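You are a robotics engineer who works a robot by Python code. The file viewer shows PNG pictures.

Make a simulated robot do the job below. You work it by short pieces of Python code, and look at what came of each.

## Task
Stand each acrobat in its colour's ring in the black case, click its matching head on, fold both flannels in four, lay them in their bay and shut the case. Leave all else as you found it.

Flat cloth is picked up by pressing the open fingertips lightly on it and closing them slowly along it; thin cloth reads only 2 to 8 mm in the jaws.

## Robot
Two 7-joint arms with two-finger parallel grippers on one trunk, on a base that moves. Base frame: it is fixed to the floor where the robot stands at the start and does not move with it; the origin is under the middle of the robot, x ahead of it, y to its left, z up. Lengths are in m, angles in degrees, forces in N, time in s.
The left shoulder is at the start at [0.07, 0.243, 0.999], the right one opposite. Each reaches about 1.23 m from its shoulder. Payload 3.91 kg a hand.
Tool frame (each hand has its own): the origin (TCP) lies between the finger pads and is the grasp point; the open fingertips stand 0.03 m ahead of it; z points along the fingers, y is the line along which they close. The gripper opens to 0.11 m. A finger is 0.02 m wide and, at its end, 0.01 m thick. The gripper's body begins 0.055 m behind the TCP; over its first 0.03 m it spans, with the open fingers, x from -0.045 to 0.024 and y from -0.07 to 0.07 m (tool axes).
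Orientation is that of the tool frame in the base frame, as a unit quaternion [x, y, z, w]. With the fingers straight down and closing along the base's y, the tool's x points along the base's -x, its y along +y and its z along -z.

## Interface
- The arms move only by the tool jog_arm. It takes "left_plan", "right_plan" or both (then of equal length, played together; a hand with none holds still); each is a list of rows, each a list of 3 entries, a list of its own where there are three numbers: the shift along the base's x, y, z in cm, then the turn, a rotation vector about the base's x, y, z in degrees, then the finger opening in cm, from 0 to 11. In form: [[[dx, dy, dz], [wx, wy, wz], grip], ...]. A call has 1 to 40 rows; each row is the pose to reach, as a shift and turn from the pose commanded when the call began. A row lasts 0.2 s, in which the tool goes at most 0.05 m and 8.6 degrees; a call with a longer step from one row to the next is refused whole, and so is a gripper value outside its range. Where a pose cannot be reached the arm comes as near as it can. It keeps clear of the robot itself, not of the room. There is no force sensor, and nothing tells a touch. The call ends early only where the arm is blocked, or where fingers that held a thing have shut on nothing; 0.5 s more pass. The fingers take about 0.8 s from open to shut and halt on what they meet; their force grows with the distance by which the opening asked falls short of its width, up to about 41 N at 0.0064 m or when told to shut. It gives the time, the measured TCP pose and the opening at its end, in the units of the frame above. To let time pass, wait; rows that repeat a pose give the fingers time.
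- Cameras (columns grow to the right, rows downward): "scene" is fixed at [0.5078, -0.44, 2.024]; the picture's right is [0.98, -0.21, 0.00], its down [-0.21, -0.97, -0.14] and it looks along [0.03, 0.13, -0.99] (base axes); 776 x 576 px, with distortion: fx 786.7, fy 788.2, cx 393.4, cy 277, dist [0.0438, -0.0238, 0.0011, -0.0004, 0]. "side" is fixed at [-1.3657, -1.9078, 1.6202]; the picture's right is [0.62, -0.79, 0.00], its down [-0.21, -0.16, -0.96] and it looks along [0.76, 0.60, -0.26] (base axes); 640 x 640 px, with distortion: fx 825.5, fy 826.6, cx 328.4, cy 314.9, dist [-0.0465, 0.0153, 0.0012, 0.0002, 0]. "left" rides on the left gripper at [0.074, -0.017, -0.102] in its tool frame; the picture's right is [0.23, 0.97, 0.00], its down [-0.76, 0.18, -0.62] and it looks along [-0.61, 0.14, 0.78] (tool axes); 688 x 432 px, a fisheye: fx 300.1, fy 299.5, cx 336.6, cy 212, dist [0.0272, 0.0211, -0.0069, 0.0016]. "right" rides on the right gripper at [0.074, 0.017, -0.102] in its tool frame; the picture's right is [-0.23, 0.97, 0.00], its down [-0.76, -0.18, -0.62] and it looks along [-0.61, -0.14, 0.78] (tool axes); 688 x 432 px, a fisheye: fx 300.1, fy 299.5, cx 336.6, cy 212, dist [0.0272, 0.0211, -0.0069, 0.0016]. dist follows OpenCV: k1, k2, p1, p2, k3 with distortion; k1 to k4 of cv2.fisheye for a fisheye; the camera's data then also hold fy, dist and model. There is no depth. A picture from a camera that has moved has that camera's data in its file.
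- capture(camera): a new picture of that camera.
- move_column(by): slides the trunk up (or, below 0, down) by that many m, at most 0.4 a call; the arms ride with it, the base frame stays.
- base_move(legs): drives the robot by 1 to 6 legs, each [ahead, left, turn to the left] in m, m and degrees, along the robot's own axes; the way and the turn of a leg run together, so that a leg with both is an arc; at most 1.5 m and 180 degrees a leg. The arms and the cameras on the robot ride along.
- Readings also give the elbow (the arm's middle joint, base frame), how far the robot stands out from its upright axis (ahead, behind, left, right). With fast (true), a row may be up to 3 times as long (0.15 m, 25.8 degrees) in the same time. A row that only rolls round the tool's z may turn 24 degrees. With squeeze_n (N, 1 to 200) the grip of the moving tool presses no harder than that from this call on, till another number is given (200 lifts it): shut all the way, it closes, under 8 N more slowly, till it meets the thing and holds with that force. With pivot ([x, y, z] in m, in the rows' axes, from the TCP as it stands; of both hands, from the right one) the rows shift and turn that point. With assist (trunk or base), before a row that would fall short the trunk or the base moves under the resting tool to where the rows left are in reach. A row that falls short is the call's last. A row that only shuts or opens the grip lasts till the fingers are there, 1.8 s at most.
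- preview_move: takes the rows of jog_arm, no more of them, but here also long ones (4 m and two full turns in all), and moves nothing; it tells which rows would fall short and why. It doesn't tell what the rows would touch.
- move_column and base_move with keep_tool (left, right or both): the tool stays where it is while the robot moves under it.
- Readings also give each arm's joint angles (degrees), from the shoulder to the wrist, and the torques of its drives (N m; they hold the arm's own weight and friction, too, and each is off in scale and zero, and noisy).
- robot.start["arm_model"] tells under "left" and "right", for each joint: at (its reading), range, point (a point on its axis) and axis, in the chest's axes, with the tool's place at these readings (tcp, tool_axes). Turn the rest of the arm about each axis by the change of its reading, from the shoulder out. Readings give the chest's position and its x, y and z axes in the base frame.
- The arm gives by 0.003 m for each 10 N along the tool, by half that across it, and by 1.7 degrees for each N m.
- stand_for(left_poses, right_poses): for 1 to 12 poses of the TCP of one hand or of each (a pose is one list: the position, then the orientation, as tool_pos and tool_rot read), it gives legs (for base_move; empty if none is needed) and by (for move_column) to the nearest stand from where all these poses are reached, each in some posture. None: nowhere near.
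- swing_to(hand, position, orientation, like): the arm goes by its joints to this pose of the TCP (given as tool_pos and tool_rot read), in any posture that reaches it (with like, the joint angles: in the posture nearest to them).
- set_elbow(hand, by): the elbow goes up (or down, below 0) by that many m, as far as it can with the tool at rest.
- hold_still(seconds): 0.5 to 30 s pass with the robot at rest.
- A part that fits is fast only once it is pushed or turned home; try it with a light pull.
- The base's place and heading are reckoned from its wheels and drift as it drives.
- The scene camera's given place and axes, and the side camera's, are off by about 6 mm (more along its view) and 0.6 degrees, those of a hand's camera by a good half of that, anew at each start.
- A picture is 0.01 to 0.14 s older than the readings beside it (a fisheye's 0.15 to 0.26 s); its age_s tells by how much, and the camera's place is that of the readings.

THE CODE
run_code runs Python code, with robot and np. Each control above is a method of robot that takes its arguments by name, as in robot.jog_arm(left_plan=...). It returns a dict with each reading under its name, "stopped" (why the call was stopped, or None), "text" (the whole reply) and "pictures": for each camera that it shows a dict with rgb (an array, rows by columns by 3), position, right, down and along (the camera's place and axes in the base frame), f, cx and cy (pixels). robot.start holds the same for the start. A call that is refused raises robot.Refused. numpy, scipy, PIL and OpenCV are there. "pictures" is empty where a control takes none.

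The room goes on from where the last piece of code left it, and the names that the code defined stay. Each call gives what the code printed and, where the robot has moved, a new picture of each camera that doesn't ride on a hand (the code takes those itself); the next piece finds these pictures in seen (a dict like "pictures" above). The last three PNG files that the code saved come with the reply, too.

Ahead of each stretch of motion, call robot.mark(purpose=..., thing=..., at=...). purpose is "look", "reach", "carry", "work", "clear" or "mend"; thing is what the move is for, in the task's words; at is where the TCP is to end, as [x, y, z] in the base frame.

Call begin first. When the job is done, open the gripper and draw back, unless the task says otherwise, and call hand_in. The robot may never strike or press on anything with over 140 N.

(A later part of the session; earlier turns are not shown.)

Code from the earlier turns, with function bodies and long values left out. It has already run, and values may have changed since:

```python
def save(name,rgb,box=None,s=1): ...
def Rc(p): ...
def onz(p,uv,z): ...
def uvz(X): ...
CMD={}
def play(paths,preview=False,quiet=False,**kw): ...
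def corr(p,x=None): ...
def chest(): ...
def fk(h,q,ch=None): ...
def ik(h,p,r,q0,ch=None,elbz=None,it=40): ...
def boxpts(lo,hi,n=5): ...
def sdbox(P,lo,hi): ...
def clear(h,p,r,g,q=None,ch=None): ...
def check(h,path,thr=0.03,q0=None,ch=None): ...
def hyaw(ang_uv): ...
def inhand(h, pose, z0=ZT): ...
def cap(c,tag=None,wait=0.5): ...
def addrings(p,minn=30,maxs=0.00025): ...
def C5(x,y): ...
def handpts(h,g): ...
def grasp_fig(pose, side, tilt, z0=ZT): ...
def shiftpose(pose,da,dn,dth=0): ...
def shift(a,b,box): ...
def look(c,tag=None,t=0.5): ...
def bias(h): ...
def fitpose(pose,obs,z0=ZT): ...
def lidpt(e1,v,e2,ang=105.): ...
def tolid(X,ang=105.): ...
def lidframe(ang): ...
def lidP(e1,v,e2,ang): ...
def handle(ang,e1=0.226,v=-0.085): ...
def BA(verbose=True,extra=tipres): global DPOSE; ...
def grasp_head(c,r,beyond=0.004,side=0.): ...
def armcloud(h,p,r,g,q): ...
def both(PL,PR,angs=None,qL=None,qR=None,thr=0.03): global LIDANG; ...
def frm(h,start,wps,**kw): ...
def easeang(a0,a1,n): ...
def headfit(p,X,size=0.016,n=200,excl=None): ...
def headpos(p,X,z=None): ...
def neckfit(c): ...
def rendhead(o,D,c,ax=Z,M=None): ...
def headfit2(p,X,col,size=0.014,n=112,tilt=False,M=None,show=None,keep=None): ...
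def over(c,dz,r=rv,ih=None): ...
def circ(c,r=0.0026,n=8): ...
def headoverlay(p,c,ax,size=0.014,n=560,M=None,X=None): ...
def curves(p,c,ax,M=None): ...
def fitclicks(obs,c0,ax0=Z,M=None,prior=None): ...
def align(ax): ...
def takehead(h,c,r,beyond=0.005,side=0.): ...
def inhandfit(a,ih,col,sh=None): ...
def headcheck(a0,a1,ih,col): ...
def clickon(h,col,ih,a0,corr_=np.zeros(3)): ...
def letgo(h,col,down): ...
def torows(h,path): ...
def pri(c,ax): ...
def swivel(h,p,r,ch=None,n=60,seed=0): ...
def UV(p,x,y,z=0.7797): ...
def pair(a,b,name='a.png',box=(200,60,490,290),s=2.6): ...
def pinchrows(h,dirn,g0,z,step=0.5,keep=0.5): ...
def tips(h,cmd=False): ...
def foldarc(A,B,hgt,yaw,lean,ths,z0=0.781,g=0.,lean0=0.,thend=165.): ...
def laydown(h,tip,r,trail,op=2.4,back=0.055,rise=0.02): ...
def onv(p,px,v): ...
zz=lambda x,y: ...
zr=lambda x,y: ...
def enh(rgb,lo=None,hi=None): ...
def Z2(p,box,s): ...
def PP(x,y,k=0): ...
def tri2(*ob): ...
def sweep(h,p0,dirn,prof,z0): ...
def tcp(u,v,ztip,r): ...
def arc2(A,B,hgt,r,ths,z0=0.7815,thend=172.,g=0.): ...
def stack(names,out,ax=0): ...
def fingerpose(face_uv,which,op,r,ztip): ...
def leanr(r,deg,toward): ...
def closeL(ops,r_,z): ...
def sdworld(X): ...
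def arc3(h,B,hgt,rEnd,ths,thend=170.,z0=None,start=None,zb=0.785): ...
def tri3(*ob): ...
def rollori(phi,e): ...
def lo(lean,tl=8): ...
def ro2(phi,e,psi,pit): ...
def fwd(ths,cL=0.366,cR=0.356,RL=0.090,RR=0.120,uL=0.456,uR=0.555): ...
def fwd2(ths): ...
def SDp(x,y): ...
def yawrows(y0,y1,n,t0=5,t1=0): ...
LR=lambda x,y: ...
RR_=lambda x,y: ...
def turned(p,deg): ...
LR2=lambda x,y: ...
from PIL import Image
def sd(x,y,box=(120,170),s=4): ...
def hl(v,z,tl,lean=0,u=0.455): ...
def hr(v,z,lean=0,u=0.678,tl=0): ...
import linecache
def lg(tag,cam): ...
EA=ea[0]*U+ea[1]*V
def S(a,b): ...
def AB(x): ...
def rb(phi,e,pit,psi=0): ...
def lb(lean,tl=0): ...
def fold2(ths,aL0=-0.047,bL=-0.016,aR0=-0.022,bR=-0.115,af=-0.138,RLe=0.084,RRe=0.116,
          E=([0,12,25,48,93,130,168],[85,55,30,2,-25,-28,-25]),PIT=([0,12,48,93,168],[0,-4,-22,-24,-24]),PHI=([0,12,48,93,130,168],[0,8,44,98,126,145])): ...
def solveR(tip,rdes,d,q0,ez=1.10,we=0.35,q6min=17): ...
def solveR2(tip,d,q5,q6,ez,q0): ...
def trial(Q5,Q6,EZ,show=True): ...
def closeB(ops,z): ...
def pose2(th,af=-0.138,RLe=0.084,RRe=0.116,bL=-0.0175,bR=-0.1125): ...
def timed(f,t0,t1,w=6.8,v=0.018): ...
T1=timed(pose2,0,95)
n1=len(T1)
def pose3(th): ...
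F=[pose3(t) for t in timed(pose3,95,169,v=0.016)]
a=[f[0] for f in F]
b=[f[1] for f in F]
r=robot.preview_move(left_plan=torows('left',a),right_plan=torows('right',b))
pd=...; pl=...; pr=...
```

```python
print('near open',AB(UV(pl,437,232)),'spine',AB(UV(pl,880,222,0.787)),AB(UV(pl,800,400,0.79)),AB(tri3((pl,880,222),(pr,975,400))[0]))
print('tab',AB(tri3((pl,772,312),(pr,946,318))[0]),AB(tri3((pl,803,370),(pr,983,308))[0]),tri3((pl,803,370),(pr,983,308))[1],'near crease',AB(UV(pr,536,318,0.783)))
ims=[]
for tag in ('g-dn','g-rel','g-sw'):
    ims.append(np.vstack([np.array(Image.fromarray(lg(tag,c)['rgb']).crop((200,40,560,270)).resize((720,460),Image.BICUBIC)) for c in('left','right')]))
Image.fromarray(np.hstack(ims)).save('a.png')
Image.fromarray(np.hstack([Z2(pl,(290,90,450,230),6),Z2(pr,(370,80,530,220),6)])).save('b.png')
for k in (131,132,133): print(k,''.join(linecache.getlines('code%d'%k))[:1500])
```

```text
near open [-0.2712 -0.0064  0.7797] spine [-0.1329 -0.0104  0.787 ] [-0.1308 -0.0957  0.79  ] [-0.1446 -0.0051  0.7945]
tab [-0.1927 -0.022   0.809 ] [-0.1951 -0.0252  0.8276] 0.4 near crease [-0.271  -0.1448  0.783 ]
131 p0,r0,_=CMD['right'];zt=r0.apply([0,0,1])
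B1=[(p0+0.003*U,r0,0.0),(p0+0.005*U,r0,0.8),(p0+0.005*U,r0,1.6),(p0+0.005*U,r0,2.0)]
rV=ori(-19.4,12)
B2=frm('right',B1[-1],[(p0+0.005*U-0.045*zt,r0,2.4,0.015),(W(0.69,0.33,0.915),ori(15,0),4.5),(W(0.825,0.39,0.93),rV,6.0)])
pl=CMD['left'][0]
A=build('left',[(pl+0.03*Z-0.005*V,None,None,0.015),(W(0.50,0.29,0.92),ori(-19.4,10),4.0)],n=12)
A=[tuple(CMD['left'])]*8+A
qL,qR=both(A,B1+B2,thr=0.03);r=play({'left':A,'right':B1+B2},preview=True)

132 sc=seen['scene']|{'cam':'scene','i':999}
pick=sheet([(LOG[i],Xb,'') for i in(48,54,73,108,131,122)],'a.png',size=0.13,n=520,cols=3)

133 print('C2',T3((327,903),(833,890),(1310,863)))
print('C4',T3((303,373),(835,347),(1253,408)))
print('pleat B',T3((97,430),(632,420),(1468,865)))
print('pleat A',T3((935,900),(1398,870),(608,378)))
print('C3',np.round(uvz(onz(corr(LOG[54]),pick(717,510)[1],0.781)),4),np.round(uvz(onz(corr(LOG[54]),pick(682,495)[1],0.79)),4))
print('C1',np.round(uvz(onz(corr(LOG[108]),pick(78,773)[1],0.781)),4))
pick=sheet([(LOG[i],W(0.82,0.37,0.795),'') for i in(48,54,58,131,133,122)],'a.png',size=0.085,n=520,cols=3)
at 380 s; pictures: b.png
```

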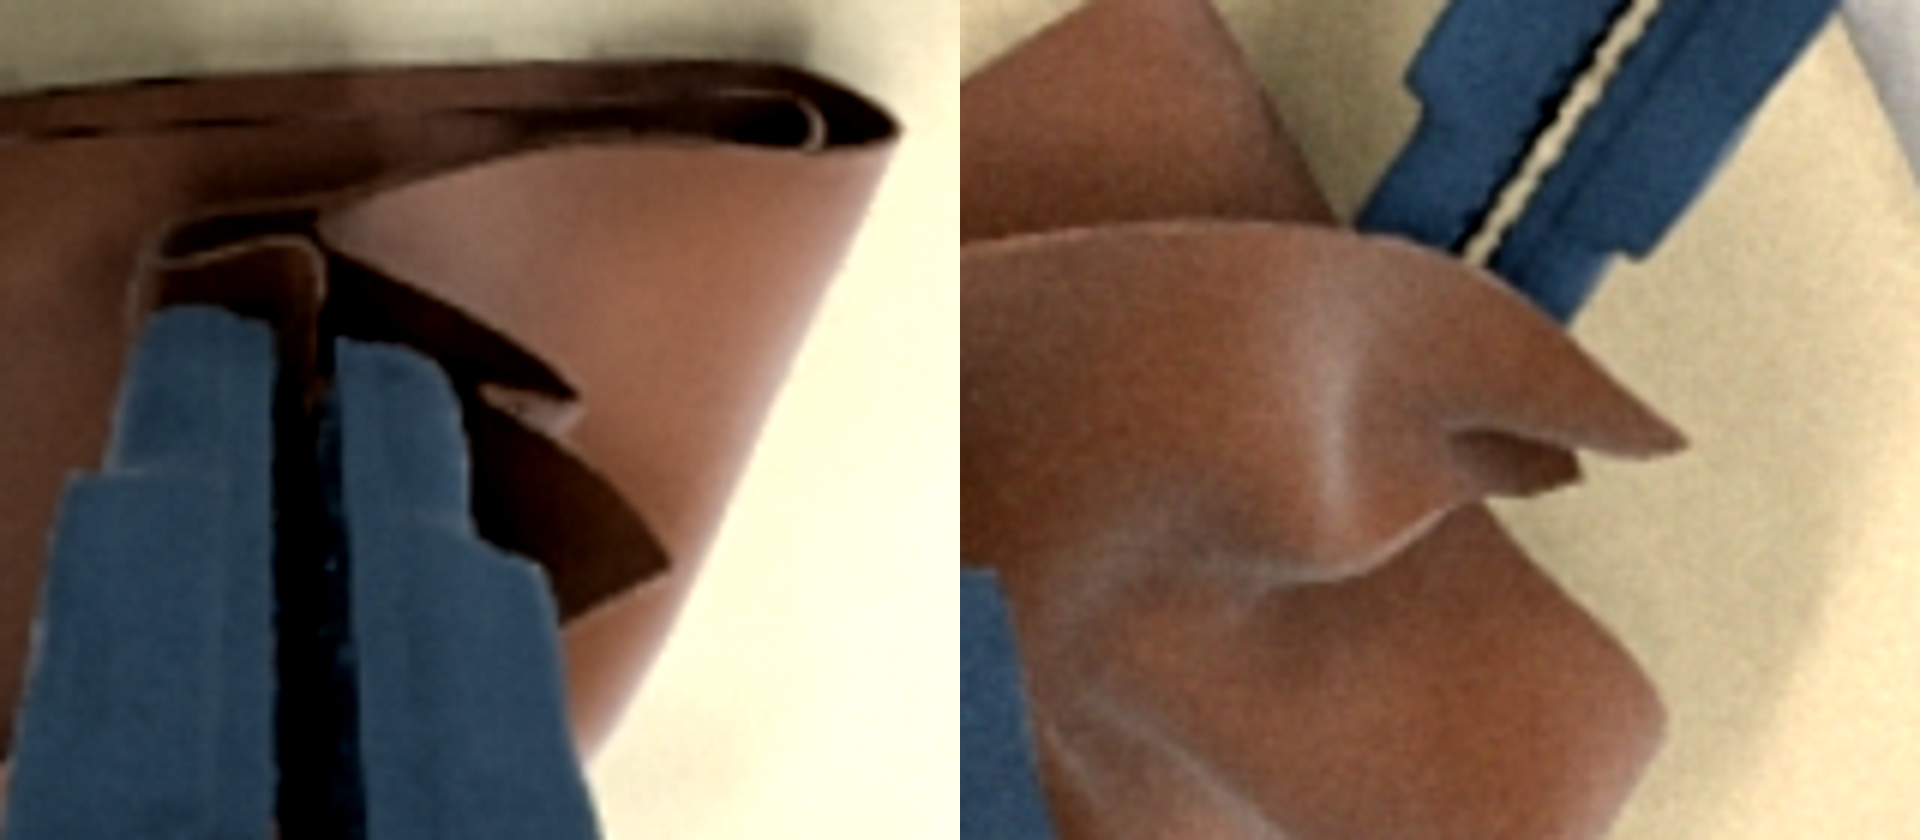

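```python
Image.fromarray(np.hstack(ims)).resize((1728,736),Image.LANCZOS).save('a.png')
```

```text
at 380 s; pictures: a.png
```

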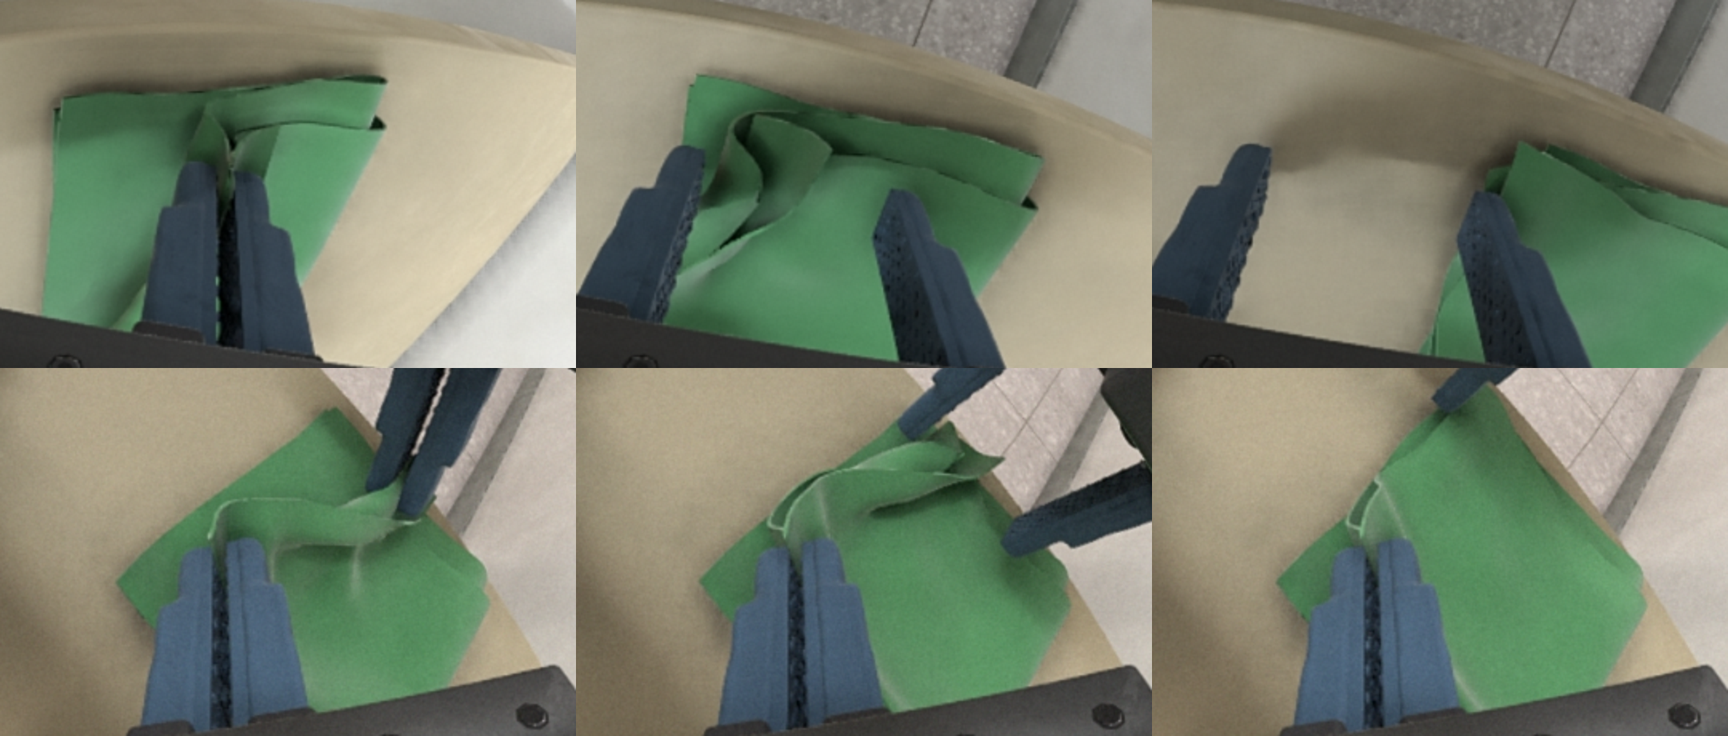

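```python
A=[];bL=-0.027
for op_,da,z,l in [(0.7,0.001,0.802,28),(1.7,0.004,0.803,21),(2.9,0.009,0.805,14),(4.1,0.015,0.806,8),(5.2,0.022,0.805,4),(5.9,0.027,0.803,2),(6.0,0.027,0.801,2)]:
    r_=lb(l,4 if l<15 else 7);A.append((fingerpose(S(-0.2165+da,bL),EA,op_,r_,z),r_,op_))
both(A,[tuple(CMD['right'])],thr=0.02)
r=robot.preview_move(left_plan=torows('left',A));print(r['text'])
if 'every row' in r['text']:
    robot.mark(purpose='work',thing='brown flannel',at=[float(x) for x in A[-1][0]])
    play({'left':A})
    pl=look('left','b12l');pr=cap('right','b12r',wait=0)
    save('b.png',pl['rgb'],(180,50,500,270),4);save('c.png',pr['rgb'],(240,40,560,270),4)
```

```text
7 rows ik err 0.0002 [  9.  33. -18. 105.  39. -99. -92.] [  69.   14. -117.   97. -143.   13.  -25.] elbows [-0.0099  0.563   0.9522] [ 0.6432 -0.1305  1.1977] {'l:fing/table': (0.014, 1), 'r:fing/table': (0.017, 0), 'arms': (0.077, 4)}
every row is in reach
left pos [0.6407, 0.3418, 0.8304] uvz [0.4908 0.5352 0.8304] err mm [-0.3  0.1  0.5] deg [-0.3  0.1  0.2] grip 0.059
   q [8.2, 33.8, -17.5, 106.0, 39.6, -99.2, -91.2] elbow uvz [-0.017   0.5601  0.958 ] tau [20.09, 18.63, 12.69, 14.73, 0.03, 0.03, 0.1]
at 383 s; pictures: scene, side, b.png, c.png
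```

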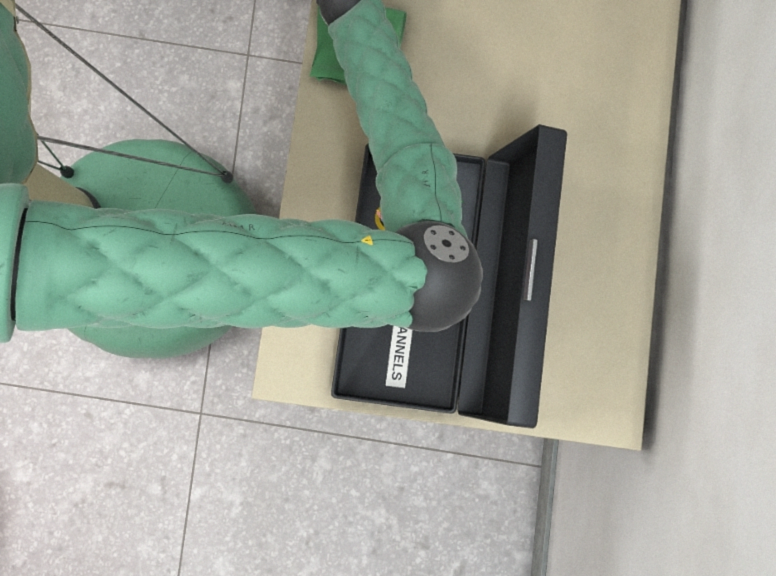

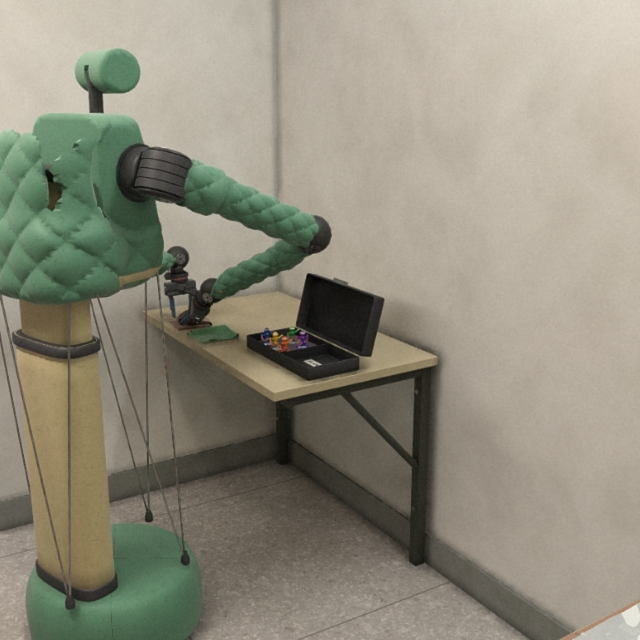

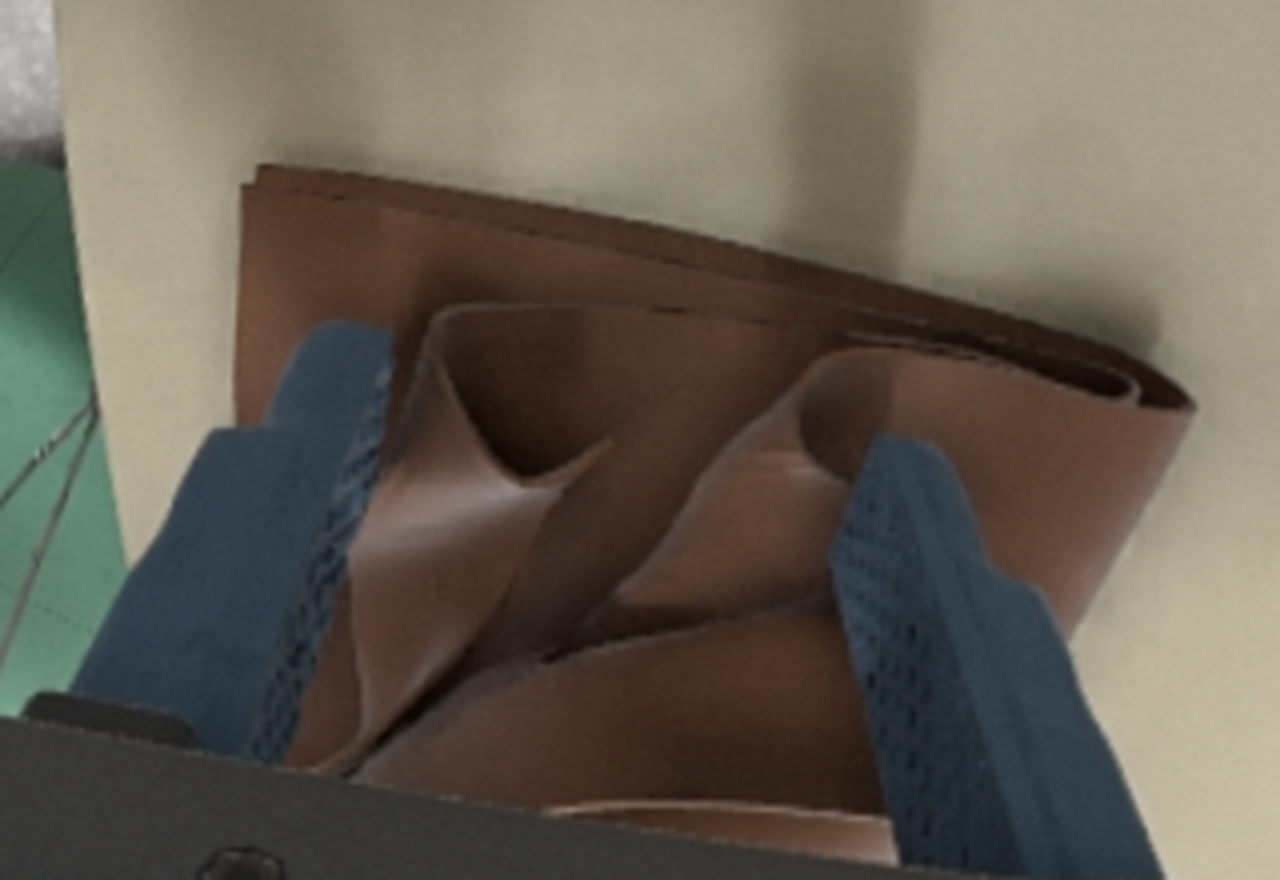

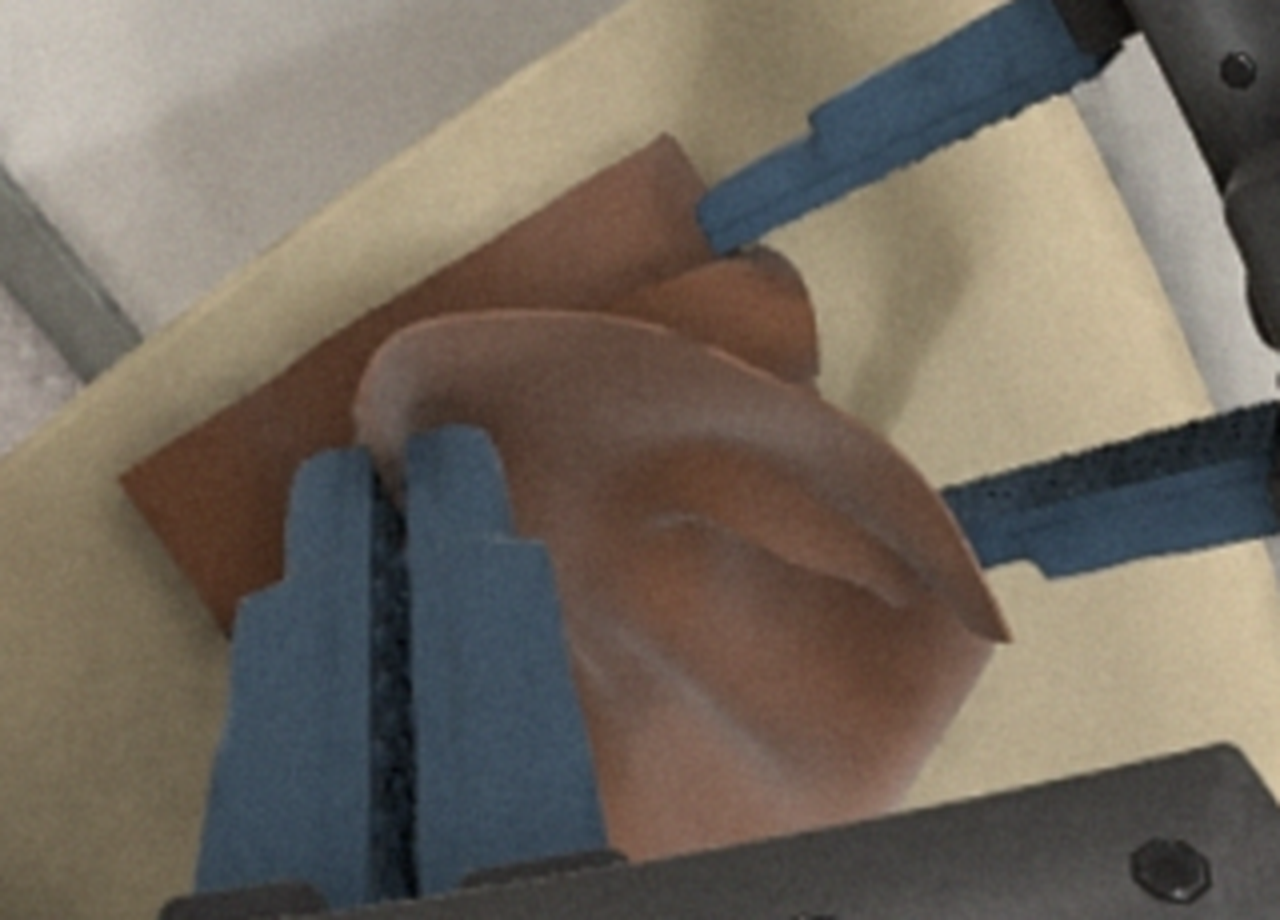

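```python
def ray(p,px,zs):
    return [AB(uvz(onz(corr(p),np.array(px,float),z))).tolist() for z in zs]
def cp(x,y,o,s=4): return np.array([o[0]+(x+0.5)/s-0.5,o[1]+(y+0.5)/s-0.5])
oR=(240,40);oL=(180,50)
print('corner',ray(pr,cp(1010,640,oR),[0.81,0.82,0.83,0.84]))
print('rim',ray(pr,cp(900,450,oR),[0.81,0.82,0.83,0.84]));print('rim',ray(pr,cp(700,345,oR),[0.81,0.82,0.83,0.84]))
print('valley',ray(pr,cp(900,600,oR),[0.79,0.80,0.81]),ray(pr,cp(680,520,oR),[0.79,0.80,0.81]))
print('L rim',ray(pl,cp(880,820,oL),[0.81,0.82,0.83,0.84]));print('L rim',ray(pl,cp(560,810,oL),[0.81,0.82,0.83,0.84]))
print('L edge',ray(pl,cp(830,600,oL),[0.80,0.81,0.82]),ray(pl,cp(590,620,oL),[0.79,0.80,0.81]))
print('L curl',ray(pl,cp(850,350,oL),[0.79,0.80]),ray(pl,cp(700,480,oL),[0.79,0.80]))
print('inner',ray(pl,cp(437,320,oL),[0.785,0.79]),ray(pl,cp(610,440,oL),[0.795,0.805]))
Image.fromarray(Z2(pl,(230,100,500,280),6)).save('a.png');Image.fromarray(Z2(pr,(320,90,540,260),6)).save('b.png')
save('c.png',seen['side']['rgb'],(160,275,240,345),14)
```

```text
Traceback (most recent call last):
  File "code192", line 6, in <module>
    print('corner',ray(pr,cp(1010,640,oR),[0.81,0.82,0.83,0.84]))
                   ~~~^^^^^^^^^^^^^^^^^^^^^^^^^^^^^^^^^^^^^^^^^^
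  File "code192", line 3, in ray
    return [AB(uvz(onz(corr(p),np.array(px,float),z))).tolist() for z in zs]
                   ~~~^^^^^^^^^^^^^^^^^^^^^^^^^^^^^^
  File "code2", line 16, in onz
    d=ray(p,uv); o=np.array(p['position'])
TypeError: ray() missing 1 required positional argument: 'zs'
at 383 s; pictures: none, as the robot has not moved
```

```python
rayz=ray
import ast
def restore(name):
    for k in range(191,0,-1):
        src=''.join(linecache.getlines('code%d'%k))
        try: t=ast.parse(src)
        except: continue
        for nd in t.body:
            if isinstance(nd,ast.FunctionDef) and nd.name==name:
                exec(compile(ast.Module([nd],[]),'code%d'%k,'exec'),globals());print('restored',name,k);return
restore('ray')
print('corner',rayz(pr,cp(1010,640,oR),[0.81,0.82,0.83,0.84]))
print('rim',rayz(pr,cp(900,450,oR),[0.81,0.82,0.83,0.84]));print('rim',rayz(pr,cp(700,345,oR),[0.81,0.82,0.83,0.84]))
print('valley',rayz(pr,cp(900,600,oR),[0.79,0.80,0.81]),rayz(pr,cp(680,520,oR),[0.79,0.80,0.81]))
print('L rim',rayz(pl,cp(880,820,oL),[0.81,0.82,0.83,0.84]));print('L rim',rayz(pl,cp(560,810,oL),[0.81,0.82,0.83,0.84]))
print('L edge',rayz(pl,cp(830,600,oL),[0.80,0.81,0.82]),rayz(pl,cp(590,620,oL),[0.79,0.80,0.81]))
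print('L curl',rayz(pl,cp(850,350,oL),[0.79,0.80]),rayz(pl,cp(700,480,oL),[0.79,0.80]))
print('inner',rayz(pl,cp(437,320,oL),[0.785,0.79]),rayz(pl,cp(610,440,oL),[0.795,0.805]))
Image.fromarray(Z2(pl,(230,100,500,280),6)).save('a.png');Image.fromarray(Z2(pr,(320,90,540,260),6)).save('b.png')
save('c.png',seen['side']['rgb'],(160,275,240,345),14)
```

```text
restored ray 2
corner [[-0.1555, -0.0217, 0.81], [-0.1648, -0.0364, 0.82], [-0.1741, -0.0511, 0.83], [-0.1834, -0.0658, 0.84]]
rim [[-0.203, -0.0297, 0.81], [-0.2085, -0.0438, 0.82], [-0.2139, -0.0578, 0.83], [-0.2194, -0.0719, 0.84]]
rim [[-0.2412, -0.0648, 0.81], [-0.2436, -0.0761, 0.82], [-0.246, -0.0873, 0.83], [-0.2484, -0.0985, 0.84]]
valley [[-0.1688, -0.0238, 0.79], [-0.1759, -0.0363, 0.8], [-0.183, -0.0488, 0.81]] [[-0.2148, -0.0682, 0.79], [-0.2187, -0.0776, 0.8], [-0.2226, -0.0871, 0.81]]
L rim [[-0.1653, -0.0797, 0.81], [-0.1718, -0.0682, 0.82], [-0.1782, -0.0566, 0.83], [-0.1847, -0.045, 0.84]]
L rim [[-0.2152, -0.0871, 0.81], [-0.2173, -0.0749, 0.82], [-0.2195, -0.0627, 0.83], [-0.2217, -0.0505, 0.84]]
L edge [[-0.1848, -0.0458, 0.8], [-0.1892, -0.0378, 0.81], [-0.1936, -0.0299, 0.82]] [[-0.2151, -0.0655, 0.79], [-0.217, -0.0567, 0.8], [-0.2188, -0.0479, 0.81]]
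L curl [[-0.1922, -0.0121, 0.79], [-0.1957, -0.0072, 0.8]] [[-0.2057, -0.0367, 0.79], [-0.2083, -0.03, 0.8]]
inner [[-0.245, -0.0223, 0.785], [-0.2448, -0.0195, 0.79]] [[-0.2201, -0.0297, 0.795], [-0.2217, -0.0233, 0.805]]
at 383 s; pictures: a.png, b.png, c.png
```

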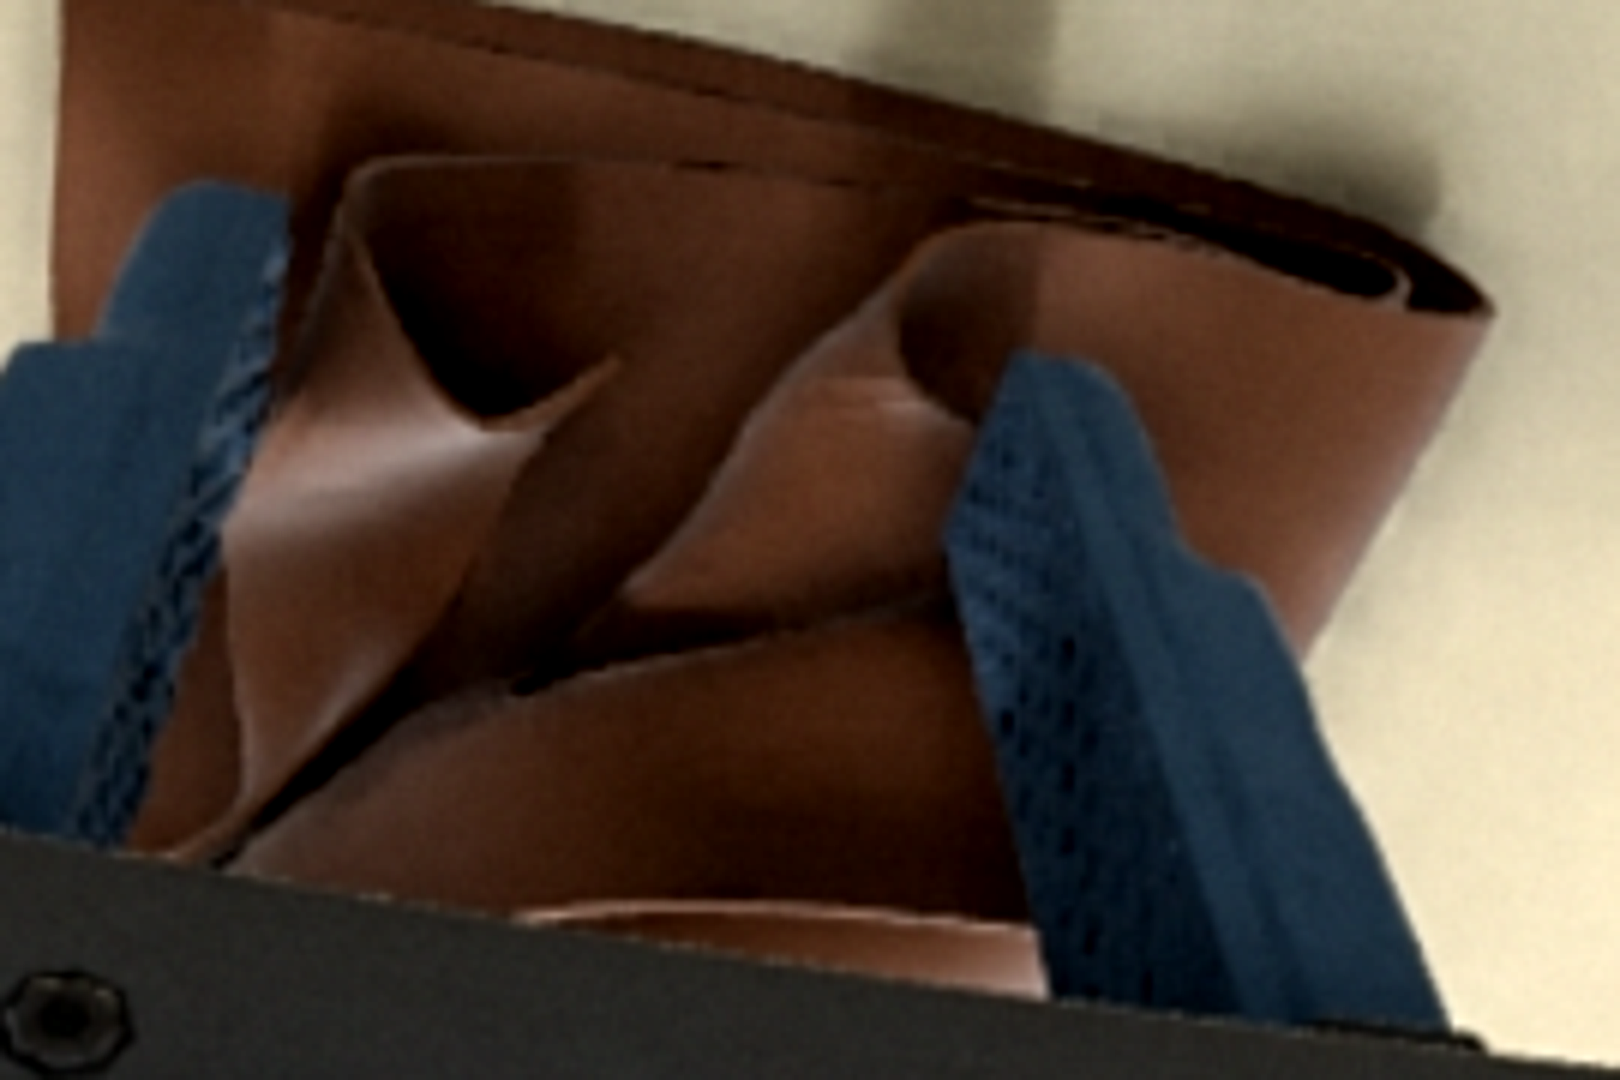

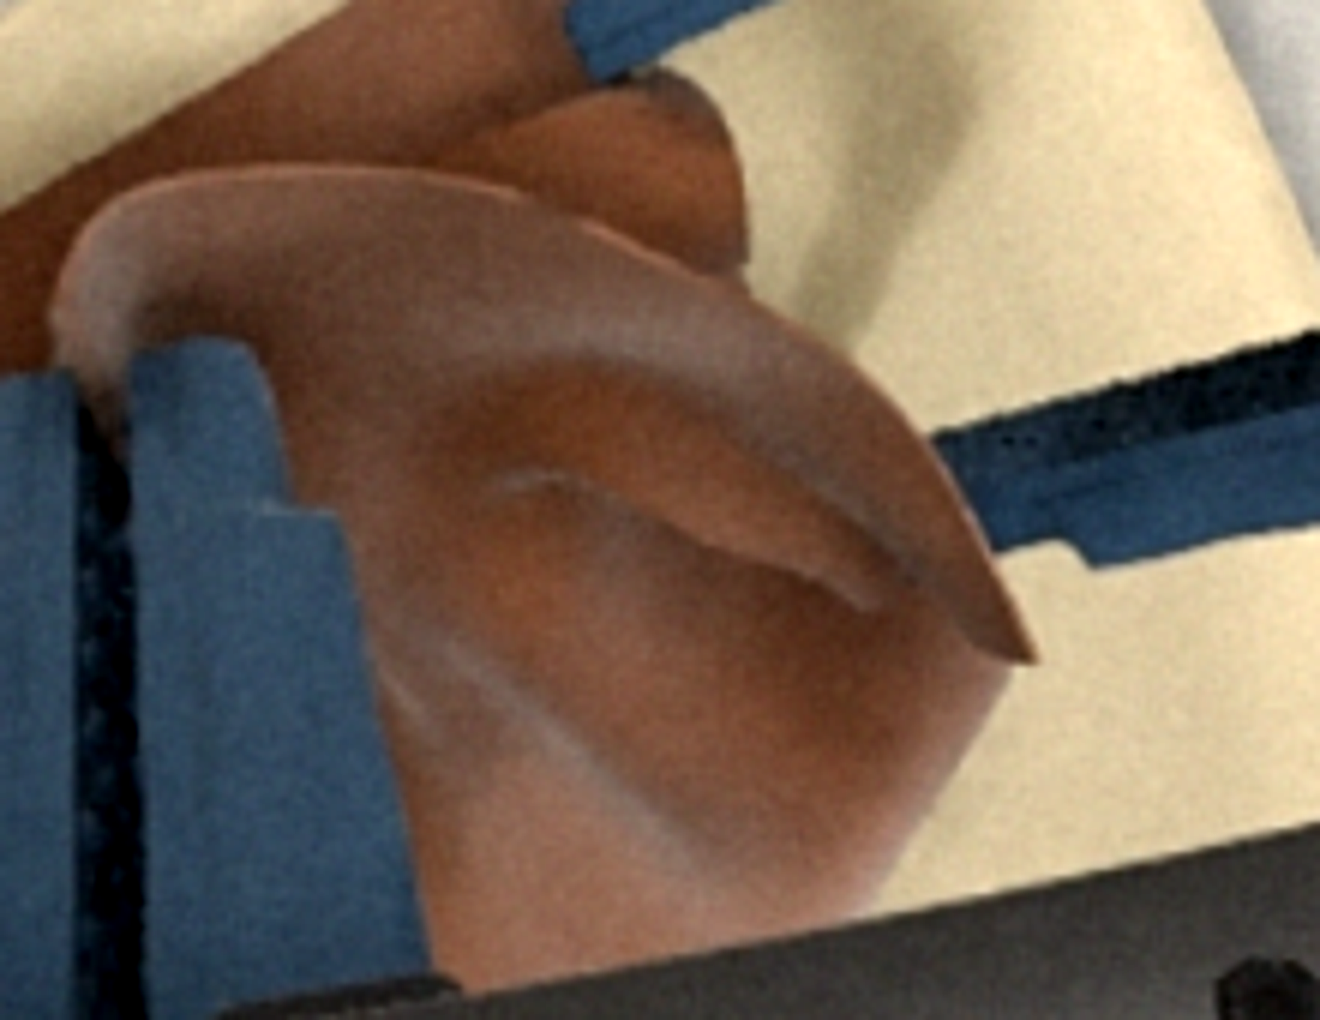

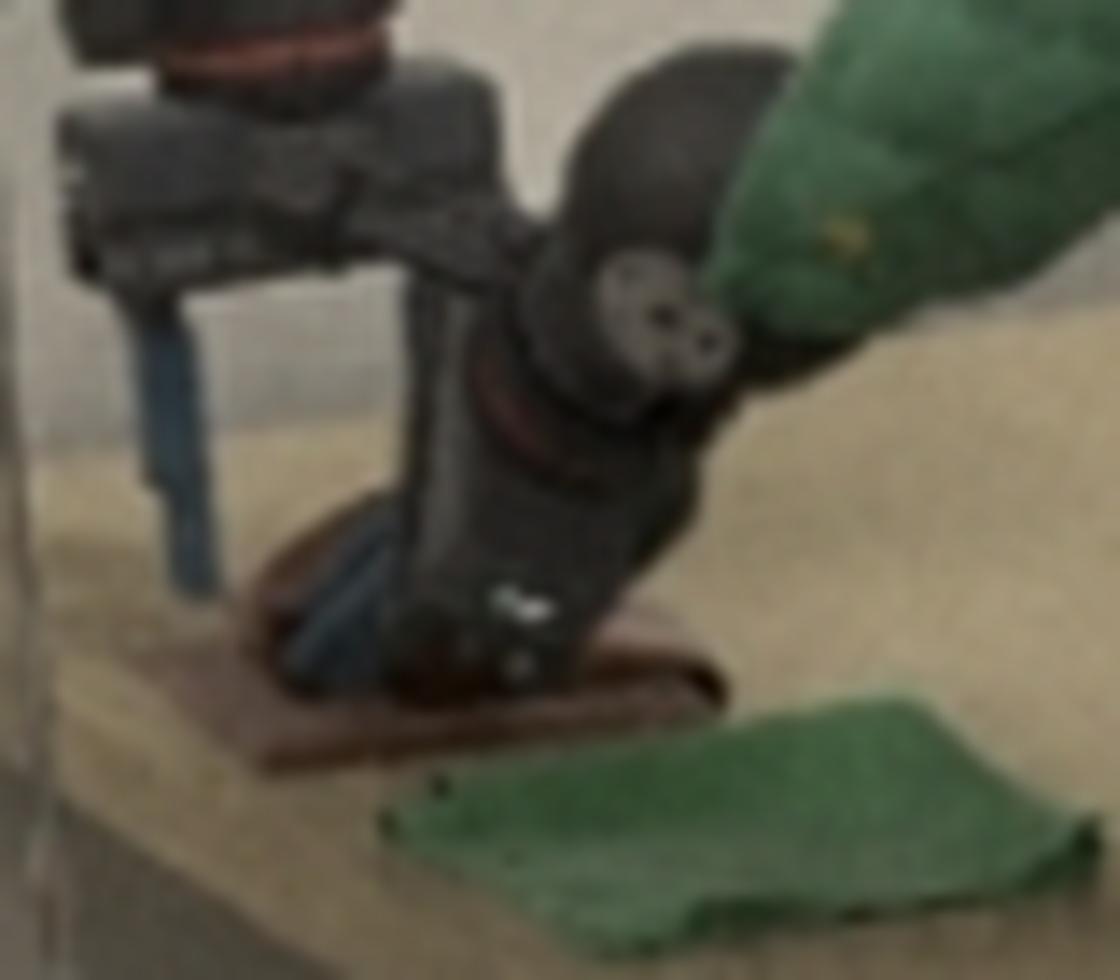

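```python
r_=lb(0,3)
A=[(fingerpose(S(a_,-0.028),EA,6.0,r_,z),r_,6.0) for a_,z in [(-0.194,0.798),(-0.202,0.794),(-0.212,0.7915),(-0.223,0.790),(-0.234,0.790),(-0.245,0.790),(-0.256,0.790),(-0.267,0.789),(-0.277,0.790),(-0.285,0.794),(-0.288,0.803)]]
both(A,[tuple(CMD['right'])],thr=0.02)
r=robot.preview_move(left_plan=torows('left',A));print(r['text'])
if 'every row' in r['text']:
    play({'left':A})
    pl=look('left','b13l');pr=cap('right','b13r',wait=0)
    save('b.png',pl['rgb'],(320,70,640,290),4);save('c.png',pr['rgb'],(240,40,560,270),4)
```

```text
11 rows ik err 0.0001 [ -2.  39. -14. 114.  41. -99. -90.] [  69.   14. -117.   97. -143.   14.  -25.] elbows [-0.1025  0.5832  0.9756] [ 0.6443 -0.1308  1.1966] {'l:fing/table': (0.01, 7), 'r:fing/table': (0.017, 0), 'arms': (0.073, 7)}
every row is in reach
left pos [0.5527, 0.3827, 0.833] uvz [0.3942 0.5446 0.833 ] err mm [0.2 0.1 0. ] deg [-0.1  0.2  0.1] grip 0.059
   q [-2.2, 39.5, -13.0, 114.4, 41.1, -98.7, -89.9] elbow uvz [-0.1078  0.577   0.98  ] tau [13.5, 21.8, 11.98, 14.27, -0.05, -0.06, 0.09]
at 386 s; pictures: scene, side, b.png, c.png
```

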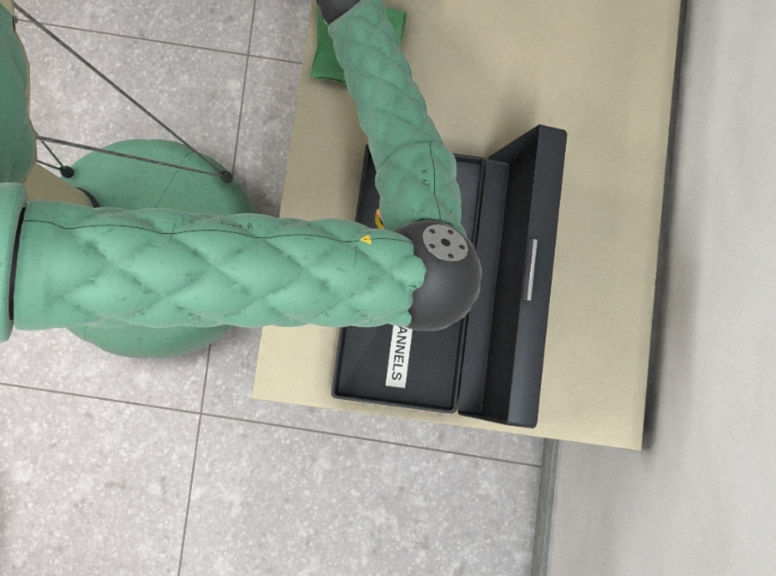

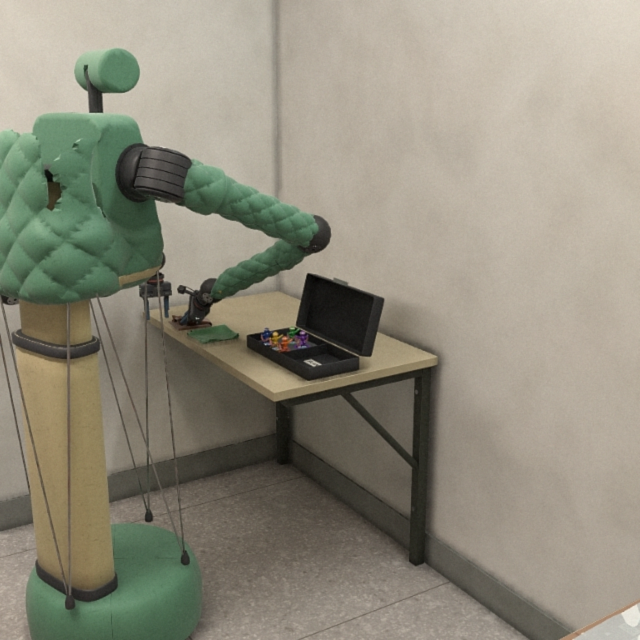

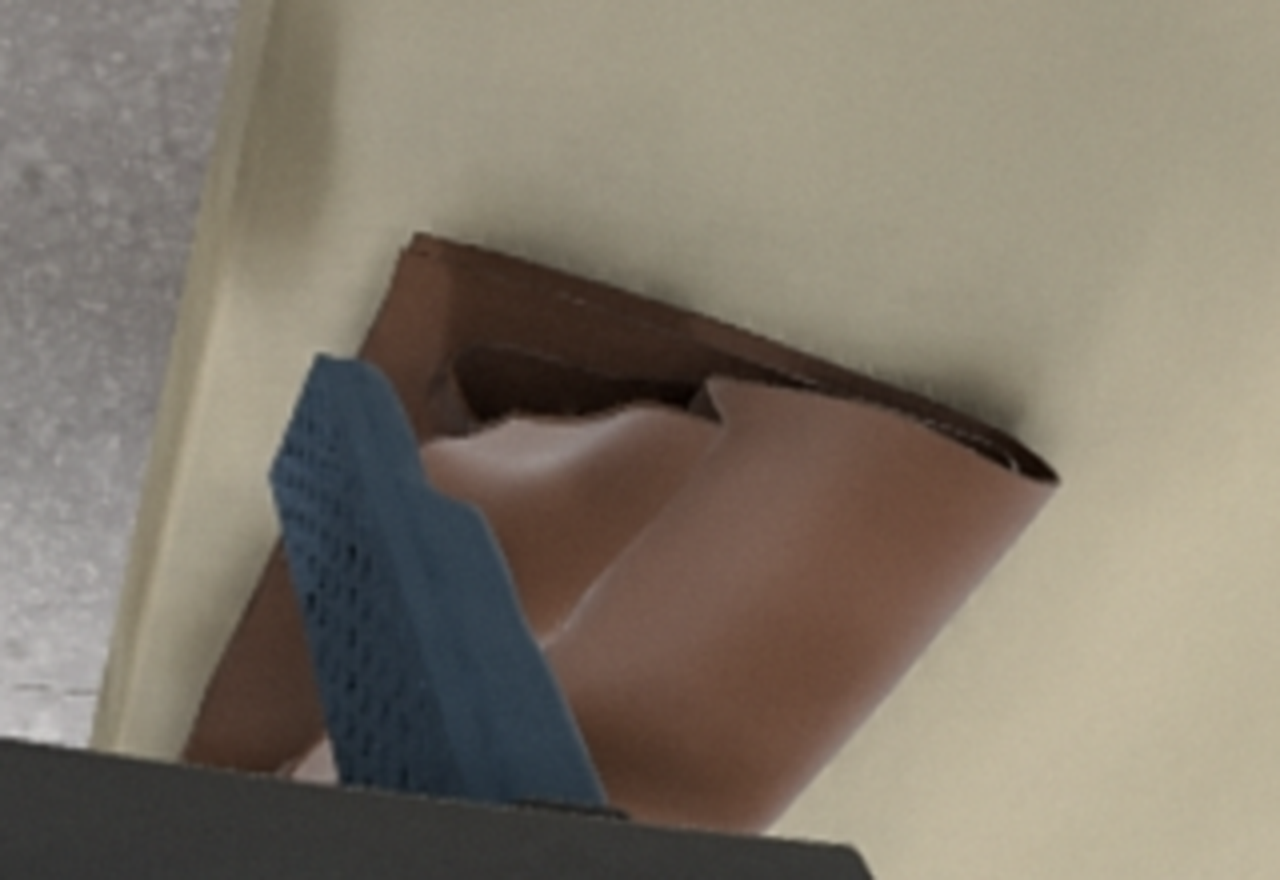

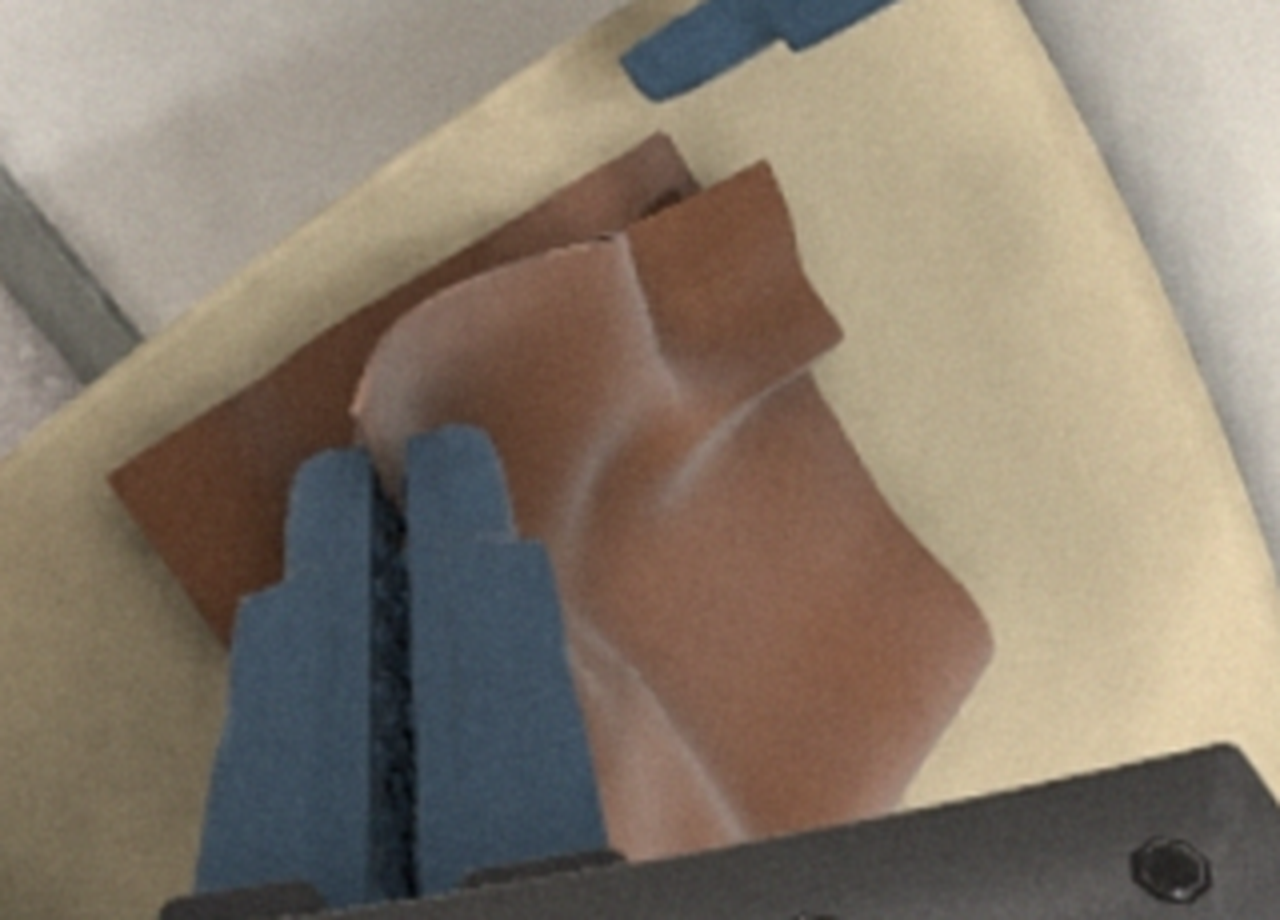

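```python
oL=(320,70)
def t3(a_,b_): 
    X,e=tri2((pl,cp(*a_,oL)),(pr,cp(*b_,oR)));return AB(X).tolist(),e
print('step top',t3((720,420),(845,335)),'base corner',t3((417,232),(660,132)),'spine',t3((1060,485),(995,645)))
print('outer corner',rayz(pr,cp(765,160,oR),[0.795,0.80,0.805,0.81]))
print('inner fold',rayz(pl,cp(460,350,oL),[0.784,0.788]),rayz(pr,cp(670,200,oR),[0.785,0.79,0.80]))
print('step foot',rayz(pl,cp(710,378,oL),[0.786,0.79]))
im=np.array(Image.fromarray(pl['rgb']).crop((400,120,540,220)).resize((1400,1000),Image.BICUBIC)).astype(float);Image.fromarray(np.clip((im/255)**0.75*400-40,0,255).astype(np.uint8)).save('a.png')
Image.fromarray(Z2(pr,(350,60,470,160),10)).save('b.png')
save('c.png',seen['side']['rgb'],(160,275,240,345),14)
```

```text
step top ([-0.2231, -0.0142, 0.7987], np.float64(1.1)) base corner ([-0.2724, -0.0081, 0.7793], np.float64(1.0)) spine ([-0.1452, -0.0068, 0.7957], np.float64(0.3))
outer corner [[-0.2584, -0.0041, 0.795], [-0.2588, -0.0113, 0.8], [-0.2593, -0.0185, 0.805], [-0.2597, -0.0257, 0.81]]
inner fold [[-0.2601, -0.0221, 0.784], [-0.2621, -0.0201, 0.788]] [[-0.2608, -0.0236, 0.785], [-0.2612, -0.0297, 0.79], [-0.2619, -0.0418, 0.8]]
step foot [[-0.2196, -0.0139, 0.786], [-0.2228, -0.0122, 0.79]]
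at 386 s; pictures: a.png, b.png, c.png
```

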